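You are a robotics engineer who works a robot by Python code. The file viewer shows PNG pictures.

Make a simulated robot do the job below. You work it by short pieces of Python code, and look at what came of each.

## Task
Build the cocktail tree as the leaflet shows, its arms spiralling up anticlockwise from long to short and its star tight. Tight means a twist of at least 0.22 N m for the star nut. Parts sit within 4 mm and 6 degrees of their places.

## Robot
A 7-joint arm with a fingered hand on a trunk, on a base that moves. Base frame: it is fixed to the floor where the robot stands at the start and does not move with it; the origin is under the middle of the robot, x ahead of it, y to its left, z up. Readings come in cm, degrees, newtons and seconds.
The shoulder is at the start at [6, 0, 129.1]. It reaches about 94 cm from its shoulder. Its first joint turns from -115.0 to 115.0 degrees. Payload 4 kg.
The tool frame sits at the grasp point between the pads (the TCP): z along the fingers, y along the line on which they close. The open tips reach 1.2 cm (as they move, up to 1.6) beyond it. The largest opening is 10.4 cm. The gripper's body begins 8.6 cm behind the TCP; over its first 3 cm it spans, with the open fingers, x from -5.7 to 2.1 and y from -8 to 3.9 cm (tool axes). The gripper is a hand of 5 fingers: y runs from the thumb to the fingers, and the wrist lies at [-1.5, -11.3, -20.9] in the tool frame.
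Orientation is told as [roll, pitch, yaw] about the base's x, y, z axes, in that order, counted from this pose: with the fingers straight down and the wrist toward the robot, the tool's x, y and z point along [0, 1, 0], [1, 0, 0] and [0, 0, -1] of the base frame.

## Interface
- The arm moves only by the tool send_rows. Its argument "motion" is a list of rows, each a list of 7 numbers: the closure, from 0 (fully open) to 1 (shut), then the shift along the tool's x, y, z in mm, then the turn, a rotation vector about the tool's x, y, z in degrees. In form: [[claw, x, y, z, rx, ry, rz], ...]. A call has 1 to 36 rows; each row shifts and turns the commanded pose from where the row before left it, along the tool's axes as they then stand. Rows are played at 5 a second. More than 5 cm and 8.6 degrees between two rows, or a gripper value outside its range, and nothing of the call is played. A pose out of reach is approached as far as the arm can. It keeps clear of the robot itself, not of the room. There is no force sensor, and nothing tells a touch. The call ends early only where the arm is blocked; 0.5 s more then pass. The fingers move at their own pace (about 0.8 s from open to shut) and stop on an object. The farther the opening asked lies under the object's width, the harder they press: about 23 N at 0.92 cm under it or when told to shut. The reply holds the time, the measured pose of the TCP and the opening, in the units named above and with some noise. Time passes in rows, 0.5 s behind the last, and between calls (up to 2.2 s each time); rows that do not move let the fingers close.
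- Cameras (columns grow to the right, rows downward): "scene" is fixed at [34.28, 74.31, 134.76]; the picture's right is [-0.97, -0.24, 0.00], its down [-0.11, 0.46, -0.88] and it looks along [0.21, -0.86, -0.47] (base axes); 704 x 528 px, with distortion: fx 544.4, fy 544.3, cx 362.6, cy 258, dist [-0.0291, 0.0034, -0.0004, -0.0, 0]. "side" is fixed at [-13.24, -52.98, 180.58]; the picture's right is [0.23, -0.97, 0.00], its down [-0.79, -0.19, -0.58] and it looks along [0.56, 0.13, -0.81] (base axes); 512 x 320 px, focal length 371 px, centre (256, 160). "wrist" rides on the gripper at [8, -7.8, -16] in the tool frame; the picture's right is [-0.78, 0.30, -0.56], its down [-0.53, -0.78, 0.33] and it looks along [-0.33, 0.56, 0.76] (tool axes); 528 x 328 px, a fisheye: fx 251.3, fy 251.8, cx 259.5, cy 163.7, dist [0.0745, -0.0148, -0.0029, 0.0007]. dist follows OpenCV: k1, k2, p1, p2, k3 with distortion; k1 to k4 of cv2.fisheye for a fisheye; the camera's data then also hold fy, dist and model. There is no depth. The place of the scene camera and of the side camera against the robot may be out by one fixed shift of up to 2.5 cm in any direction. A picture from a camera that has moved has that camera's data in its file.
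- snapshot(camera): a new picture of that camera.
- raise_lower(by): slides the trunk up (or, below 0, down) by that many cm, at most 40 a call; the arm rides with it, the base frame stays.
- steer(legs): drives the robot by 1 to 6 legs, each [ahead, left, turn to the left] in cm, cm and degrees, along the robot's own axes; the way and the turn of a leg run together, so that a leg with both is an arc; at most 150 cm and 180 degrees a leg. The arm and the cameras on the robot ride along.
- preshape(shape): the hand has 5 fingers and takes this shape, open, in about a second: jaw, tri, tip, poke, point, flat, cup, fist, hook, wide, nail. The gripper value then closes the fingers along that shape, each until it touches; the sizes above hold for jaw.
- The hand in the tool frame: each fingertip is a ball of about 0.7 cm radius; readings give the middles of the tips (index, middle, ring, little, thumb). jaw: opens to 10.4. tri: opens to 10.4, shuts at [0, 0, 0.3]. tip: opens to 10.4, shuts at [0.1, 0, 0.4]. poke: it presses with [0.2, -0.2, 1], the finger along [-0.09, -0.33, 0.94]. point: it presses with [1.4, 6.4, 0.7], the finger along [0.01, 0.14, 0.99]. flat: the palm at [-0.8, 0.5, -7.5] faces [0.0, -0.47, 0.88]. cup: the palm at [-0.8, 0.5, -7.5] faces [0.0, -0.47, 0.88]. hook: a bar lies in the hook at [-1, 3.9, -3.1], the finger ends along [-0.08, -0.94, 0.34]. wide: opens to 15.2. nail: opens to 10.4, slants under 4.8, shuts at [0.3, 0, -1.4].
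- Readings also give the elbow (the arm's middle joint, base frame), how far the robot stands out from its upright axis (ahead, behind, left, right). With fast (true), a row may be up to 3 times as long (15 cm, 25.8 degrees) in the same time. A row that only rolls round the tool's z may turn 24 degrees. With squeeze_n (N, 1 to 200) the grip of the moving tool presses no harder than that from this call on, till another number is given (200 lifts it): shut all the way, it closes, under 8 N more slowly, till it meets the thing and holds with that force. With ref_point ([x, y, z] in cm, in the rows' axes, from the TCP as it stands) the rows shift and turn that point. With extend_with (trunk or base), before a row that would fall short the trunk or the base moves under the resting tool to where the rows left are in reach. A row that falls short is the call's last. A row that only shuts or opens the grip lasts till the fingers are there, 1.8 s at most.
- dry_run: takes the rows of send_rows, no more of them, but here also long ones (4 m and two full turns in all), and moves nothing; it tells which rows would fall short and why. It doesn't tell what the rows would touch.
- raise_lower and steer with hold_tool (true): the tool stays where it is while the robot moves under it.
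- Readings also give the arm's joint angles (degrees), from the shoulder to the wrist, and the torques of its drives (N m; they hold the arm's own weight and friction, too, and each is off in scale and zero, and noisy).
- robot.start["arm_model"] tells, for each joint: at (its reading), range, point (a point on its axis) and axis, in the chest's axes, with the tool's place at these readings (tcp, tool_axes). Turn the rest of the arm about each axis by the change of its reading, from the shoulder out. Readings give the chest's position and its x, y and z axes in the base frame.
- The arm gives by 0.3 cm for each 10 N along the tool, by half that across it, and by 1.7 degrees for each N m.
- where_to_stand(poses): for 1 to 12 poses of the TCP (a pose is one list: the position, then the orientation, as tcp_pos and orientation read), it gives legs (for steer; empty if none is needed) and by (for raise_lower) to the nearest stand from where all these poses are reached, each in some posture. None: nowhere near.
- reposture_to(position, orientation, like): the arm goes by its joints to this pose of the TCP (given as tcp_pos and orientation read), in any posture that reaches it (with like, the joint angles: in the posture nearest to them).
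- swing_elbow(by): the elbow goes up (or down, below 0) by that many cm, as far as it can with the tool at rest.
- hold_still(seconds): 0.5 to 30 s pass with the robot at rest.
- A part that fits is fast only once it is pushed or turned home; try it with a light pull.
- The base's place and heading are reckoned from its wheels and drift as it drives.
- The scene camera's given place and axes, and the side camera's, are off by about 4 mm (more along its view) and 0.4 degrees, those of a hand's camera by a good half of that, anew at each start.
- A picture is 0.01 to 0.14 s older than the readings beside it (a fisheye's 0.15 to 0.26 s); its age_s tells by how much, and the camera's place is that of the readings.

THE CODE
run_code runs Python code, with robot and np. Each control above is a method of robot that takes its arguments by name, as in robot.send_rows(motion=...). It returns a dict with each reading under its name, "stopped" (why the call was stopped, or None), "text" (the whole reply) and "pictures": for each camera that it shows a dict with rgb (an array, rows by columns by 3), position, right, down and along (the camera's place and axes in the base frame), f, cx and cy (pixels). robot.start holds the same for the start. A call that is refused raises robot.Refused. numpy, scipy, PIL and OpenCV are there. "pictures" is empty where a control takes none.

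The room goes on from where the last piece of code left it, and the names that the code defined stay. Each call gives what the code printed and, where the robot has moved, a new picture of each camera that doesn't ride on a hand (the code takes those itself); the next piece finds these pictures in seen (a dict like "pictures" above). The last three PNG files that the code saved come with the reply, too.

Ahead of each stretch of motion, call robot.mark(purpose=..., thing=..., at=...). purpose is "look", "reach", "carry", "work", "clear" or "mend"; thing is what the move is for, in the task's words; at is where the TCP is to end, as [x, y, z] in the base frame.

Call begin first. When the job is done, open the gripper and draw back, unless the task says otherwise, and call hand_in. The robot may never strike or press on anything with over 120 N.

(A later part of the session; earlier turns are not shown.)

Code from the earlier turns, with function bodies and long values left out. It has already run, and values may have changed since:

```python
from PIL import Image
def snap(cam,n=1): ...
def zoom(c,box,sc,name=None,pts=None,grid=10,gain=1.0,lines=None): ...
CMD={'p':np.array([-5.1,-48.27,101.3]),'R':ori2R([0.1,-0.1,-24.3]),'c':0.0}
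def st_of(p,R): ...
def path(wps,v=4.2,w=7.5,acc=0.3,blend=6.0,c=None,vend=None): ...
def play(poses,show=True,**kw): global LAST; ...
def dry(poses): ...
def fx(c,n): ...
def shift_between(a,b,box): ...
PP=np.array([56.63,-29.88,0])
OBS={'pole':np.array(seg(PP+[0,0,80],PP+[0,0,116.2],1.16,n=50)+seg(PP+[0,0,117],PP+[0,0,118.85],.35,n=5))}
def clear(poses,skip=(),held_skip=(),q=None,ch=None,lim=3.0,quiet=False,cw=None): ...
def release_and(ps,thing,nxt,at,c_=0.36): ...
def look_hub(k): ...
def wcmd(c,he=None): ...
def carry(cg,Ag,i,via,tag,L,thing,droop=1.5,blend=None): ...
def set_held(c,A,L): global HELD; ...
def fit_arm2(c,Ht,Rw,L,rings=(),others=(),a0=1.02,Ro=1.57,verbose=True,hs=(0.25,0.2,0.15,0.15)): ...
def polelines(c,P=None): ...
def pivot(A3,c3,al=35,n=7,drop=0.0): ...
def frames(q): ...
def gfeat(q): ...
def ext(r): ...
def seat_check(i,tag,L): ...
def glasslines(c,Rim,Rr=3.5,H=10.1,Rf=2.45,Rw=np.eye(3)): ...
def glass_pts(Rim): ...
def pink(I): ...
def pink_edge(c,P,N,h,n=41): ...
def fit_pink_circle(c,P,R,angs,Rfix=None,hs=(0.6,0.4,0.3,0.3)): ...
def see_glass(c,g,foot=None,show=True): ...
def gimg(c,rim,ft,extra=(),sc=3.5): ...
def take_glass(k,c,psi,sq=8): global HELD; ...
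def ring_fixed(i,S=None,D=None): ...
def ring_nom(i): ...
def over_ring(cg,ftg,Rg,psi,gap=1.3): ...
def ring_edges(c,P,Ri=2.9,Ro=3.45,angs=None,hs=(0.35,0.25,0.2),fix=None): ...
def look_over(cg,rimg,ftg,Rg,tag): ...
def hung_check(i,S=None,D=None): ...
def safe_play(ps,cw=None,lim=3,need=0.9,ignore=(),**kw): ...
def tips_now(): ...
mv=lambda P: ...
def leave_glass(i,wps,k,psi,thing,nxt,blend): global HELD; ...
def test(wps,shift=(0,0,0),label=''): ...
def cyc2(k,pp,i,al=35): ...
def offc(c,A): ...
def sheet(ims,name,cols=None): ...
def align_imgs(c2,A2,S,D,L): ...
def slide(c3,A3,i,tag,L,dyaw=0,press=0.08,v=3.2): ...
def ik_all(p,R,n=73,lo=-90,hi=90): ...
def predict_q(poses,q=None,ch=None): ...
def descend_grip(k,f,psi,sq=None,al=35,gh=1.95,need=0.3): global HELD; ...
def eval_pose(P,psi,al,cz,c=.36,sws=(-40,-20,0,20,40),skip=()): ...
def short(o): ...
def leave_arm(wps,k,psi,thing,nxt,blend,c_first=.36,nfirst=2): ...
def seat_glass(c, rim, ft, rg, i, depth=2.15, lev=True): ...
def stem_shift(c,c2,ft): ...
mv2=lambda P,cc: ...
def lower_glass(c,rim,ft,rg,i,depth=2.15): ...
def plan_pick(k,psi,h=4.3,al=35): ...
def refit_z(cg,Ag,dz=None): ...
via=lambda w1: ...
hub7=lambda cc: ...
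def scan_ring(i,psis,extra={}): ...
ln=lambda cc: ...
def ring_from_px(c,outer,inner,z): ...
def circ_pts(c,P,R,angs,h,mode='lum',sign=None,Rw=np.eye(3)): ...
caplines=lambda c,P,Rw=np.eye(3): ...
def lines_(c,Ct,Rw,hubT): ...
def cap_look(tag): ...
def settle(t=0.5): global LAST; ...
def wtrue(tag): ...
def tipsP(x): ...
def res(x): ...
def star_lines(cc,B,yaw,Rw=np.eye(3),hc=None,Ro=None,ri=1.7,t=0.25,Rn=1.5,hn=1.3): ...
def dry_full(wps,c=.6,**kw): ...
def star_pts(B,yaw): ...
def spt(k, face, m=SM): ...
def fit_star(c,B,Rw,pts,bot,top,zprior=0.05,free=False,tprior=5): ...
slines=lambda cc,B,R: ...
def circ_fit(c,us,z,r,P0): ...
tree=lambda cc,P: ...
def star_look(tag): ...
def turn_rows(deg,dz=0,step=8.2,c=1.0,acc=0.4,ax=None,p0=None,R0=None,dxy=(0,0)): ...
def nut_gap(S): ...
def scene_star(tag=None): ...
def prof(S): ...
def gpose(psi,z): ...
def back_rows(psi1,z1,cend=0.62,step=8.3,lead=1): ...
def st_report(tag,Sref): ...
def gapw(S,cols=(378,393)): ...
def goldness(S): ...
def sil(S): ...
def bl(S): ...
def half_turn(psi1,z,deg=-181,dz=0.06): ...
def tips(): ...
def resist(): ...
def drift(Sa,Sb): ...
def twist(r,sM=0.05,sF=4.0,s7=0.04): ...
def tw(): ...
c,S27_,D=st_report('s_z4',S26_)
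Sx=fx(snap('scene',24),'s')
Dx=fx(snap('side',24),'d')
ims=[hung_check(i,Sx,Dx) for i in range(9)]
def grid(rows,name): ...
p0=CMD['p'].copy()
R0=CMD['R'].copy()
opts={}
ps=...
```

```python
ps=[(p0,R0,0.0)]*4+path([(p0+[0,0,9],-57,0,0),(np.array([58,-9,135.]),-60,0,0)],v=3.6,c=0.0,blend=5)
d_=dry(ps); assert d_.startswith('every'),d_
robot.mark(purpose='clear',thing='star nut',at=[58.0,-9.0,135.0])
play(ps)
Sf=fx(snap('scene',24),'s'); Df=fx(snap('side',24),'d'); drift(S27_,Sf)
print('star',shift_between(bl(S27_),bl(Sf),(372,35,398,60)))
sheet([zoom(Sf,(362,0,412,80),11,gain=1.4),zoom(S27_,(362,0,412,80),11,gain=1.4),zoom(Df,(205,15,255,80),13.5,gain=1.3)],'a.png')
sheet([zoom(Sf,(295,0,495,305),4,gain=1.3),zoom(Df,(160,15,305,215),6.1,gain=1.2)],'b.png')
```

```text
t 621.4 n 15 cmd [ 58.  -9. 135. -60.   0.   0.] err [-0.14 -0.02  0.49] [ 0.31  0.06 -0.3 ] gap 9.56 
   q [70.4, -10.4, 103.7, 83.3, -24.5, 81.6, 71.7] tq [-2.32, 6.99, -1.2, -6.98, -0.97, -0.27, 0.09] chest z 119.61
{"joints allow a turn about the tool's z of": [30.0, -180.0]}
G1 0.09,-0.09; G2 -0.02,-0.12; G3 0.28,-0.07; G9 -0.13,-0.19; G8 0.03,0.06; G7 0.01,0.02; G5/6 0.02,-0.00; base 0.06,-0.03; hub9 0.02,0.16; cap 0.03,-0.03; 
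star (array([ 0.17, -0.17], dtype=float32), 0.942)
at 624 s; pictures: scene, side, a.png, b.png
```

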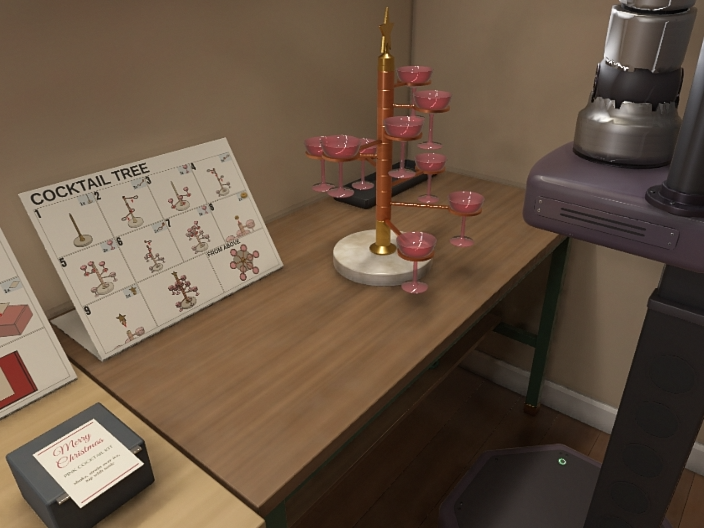

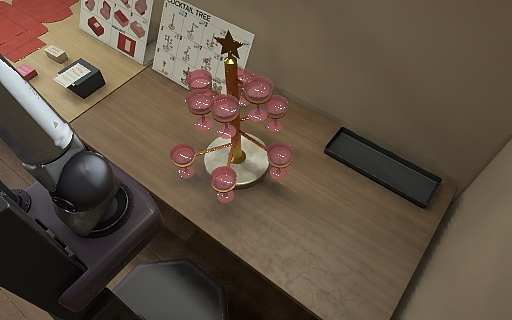

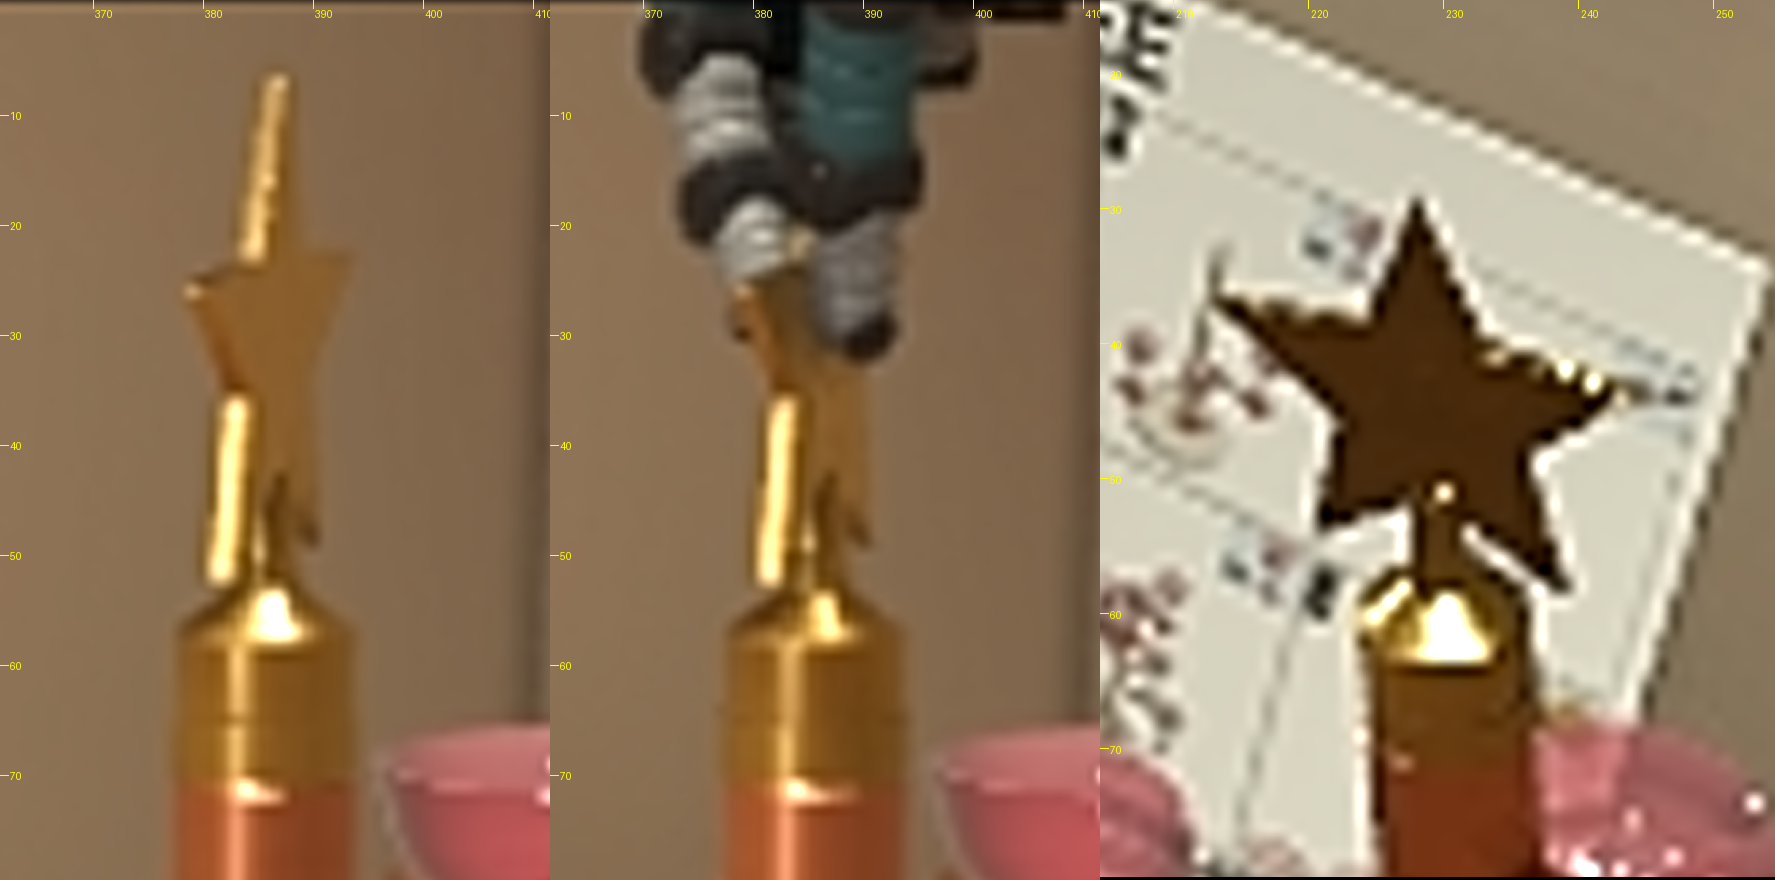

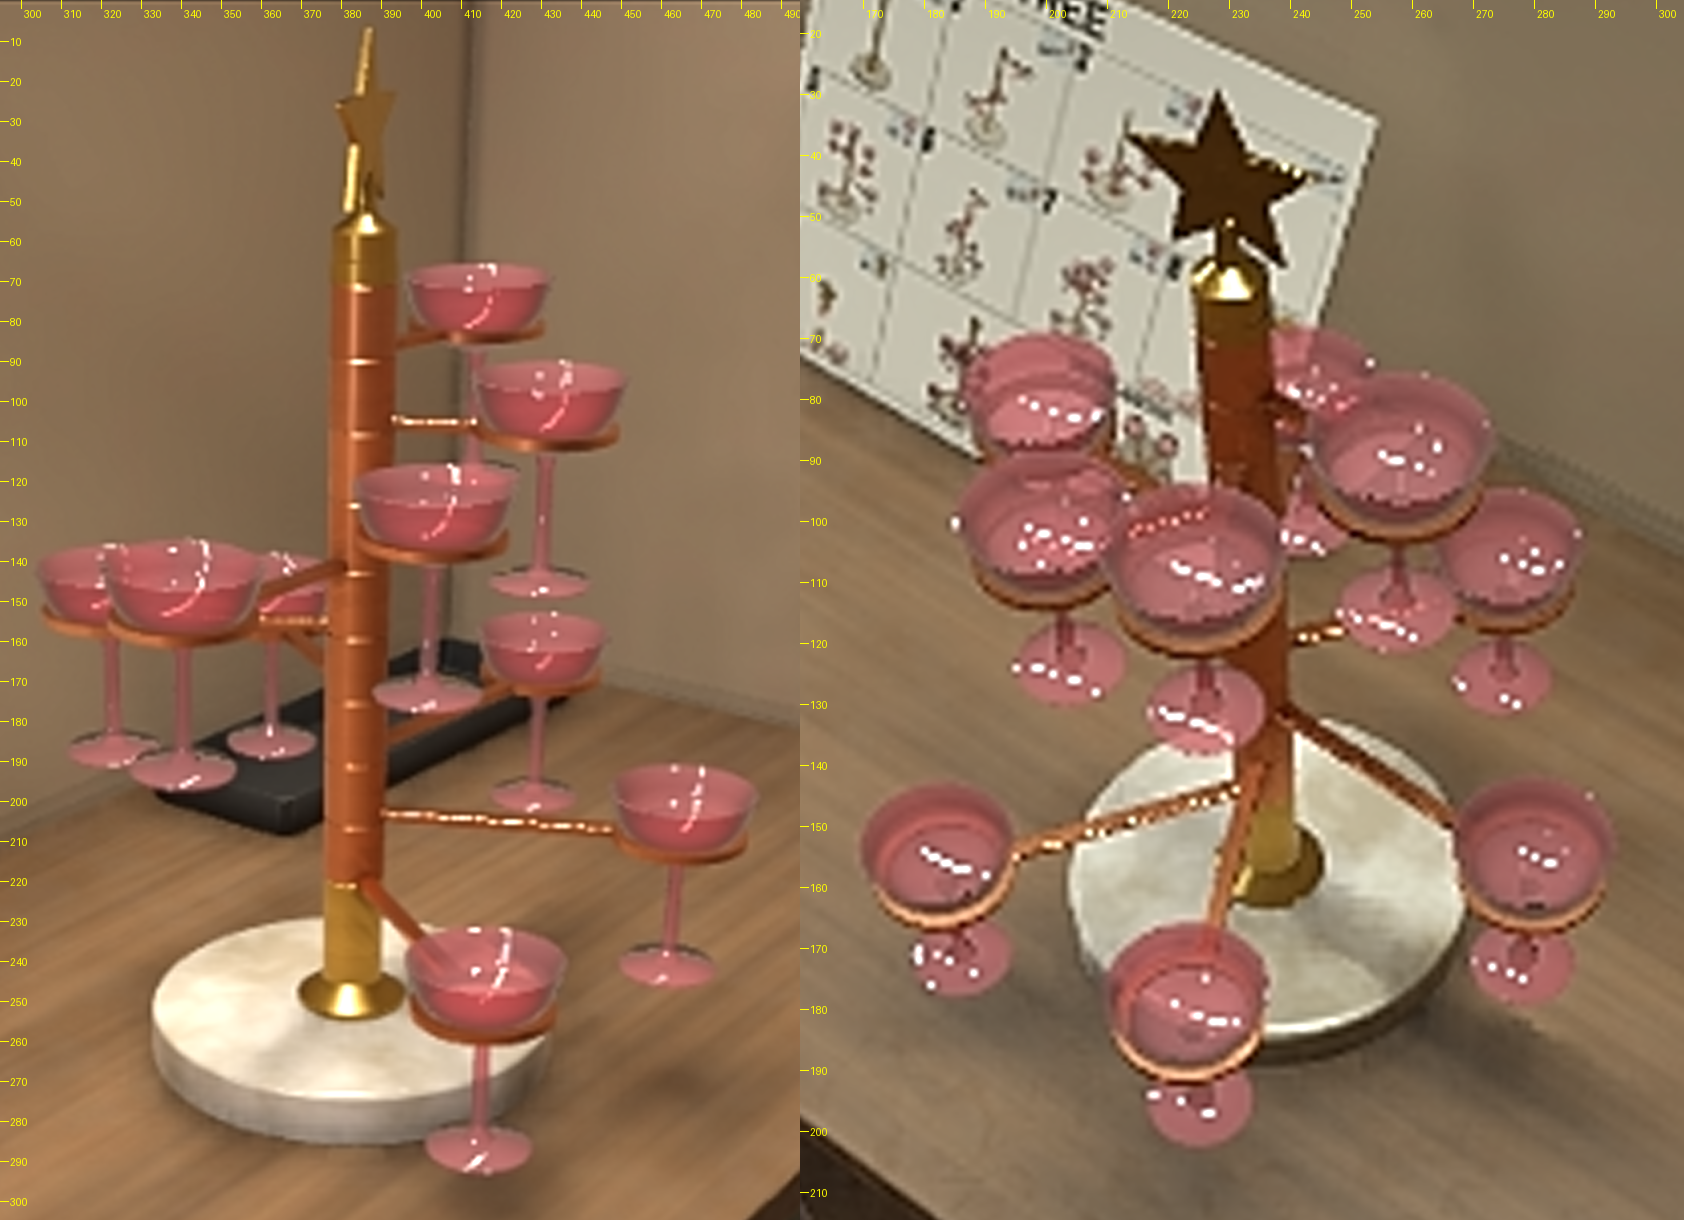

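```python
st=robot.start['pictures']; print(list(st))
A=Image.fromarray(st['scene']['rgb']); B_=Image.fromarray(np.clip(Sf['avg'],0,255).astype(np.uint8))
C=Image.fromarray(st['side']['rgb']).resize((704,440)); D_=Image.fromarray(np.clip(Df['avg'],0,255).astype(np.uint8)).resize((704,440))
grid([[A,B_],[C,D_]],'a.png')
s0={'avg':st['scene']['rgb'].astype(np.float32)}; d0={'avg':st['side']['rgb'].astype(np.float32)}
print('leaflet',shift_between(s0,Sf,(30,160,200,300)),'box',shift_between(s0,Sf,(5,400,160,525)),'tray',shift_between(d0,Df,(400,160,450,212)),'base',shift_between(s0,Sf,(330,240,372,275)))
sheet([zoom(Sf,(15,135,290,365),5.5,gain=1.3)],'b.png')
```

```text
['scene', 'wrist', 'side']
leaflet (array([ 0.02, -0.02], dtype=float32), 0.999) box (array([ 0.04, -0.  ], dtype=float32), 1.0) tray (array([-0.09,  0.06], dtype=float32), 0.715) base (array([-0.05,  0.14], dtype=float32), 0.964)
at 624 s; pictures: a.png, b.png
```

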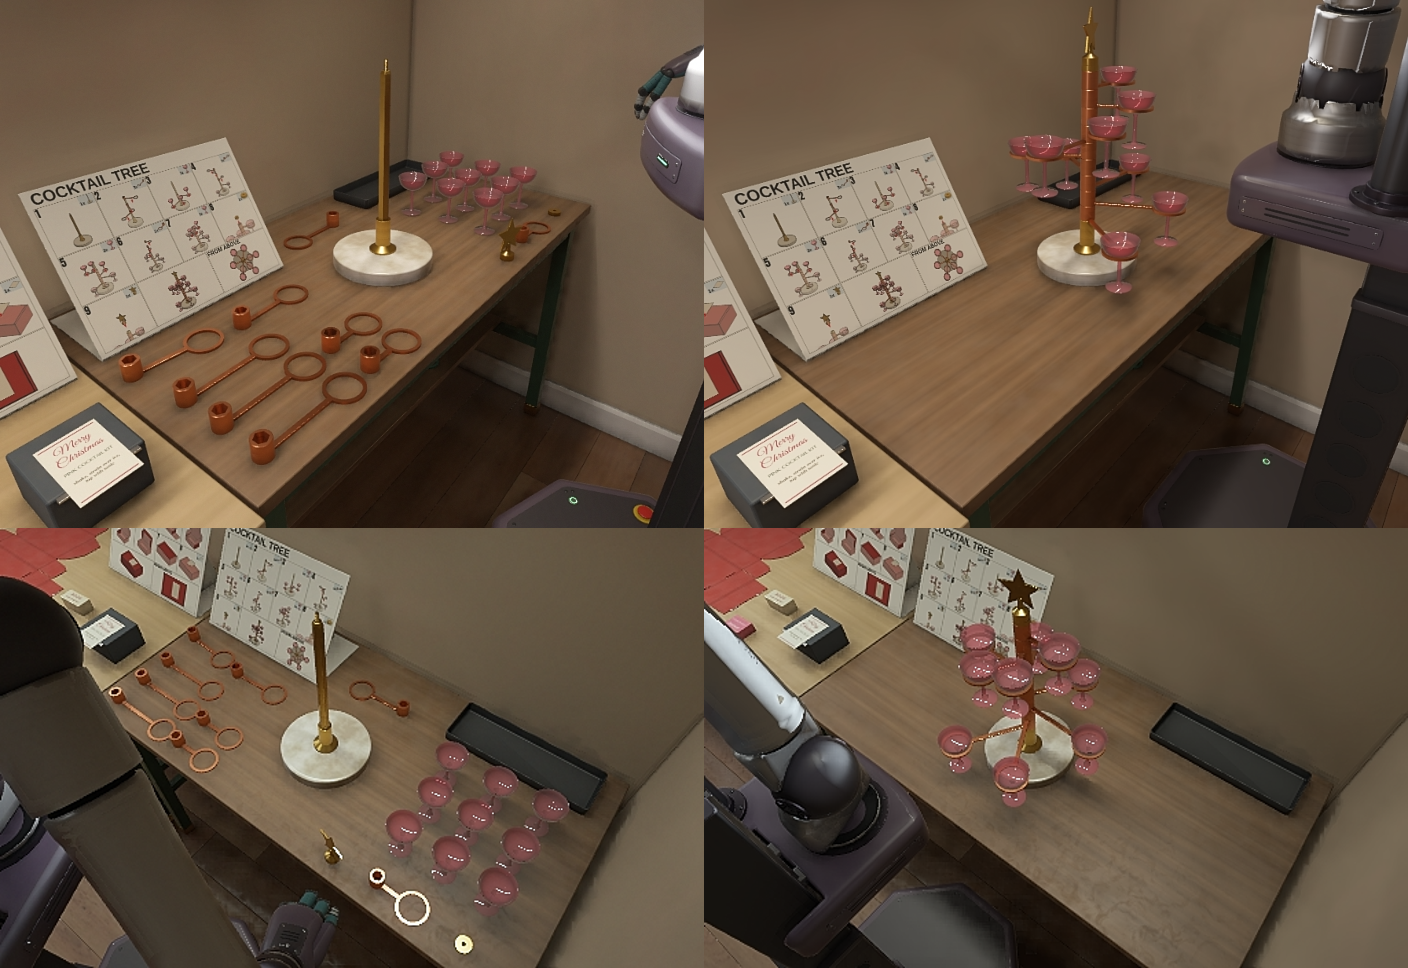

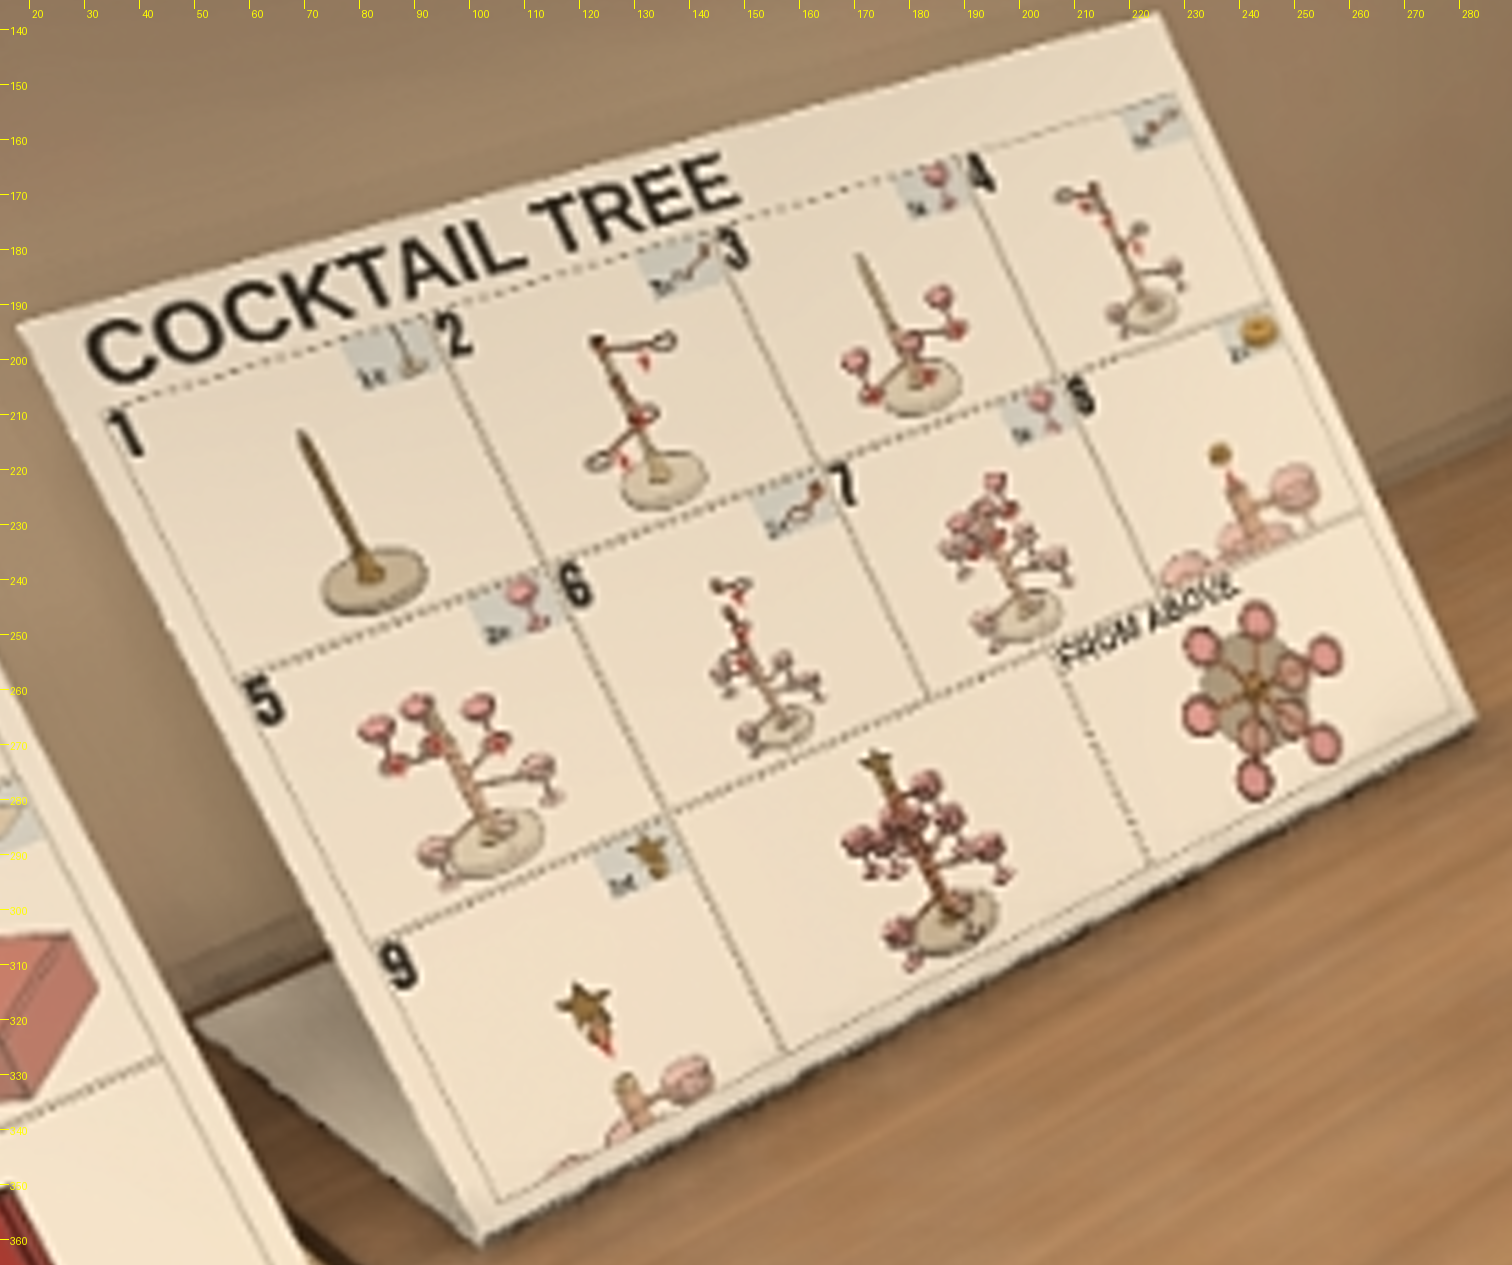

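Request:
hand_in()

```text
Handed in.
```

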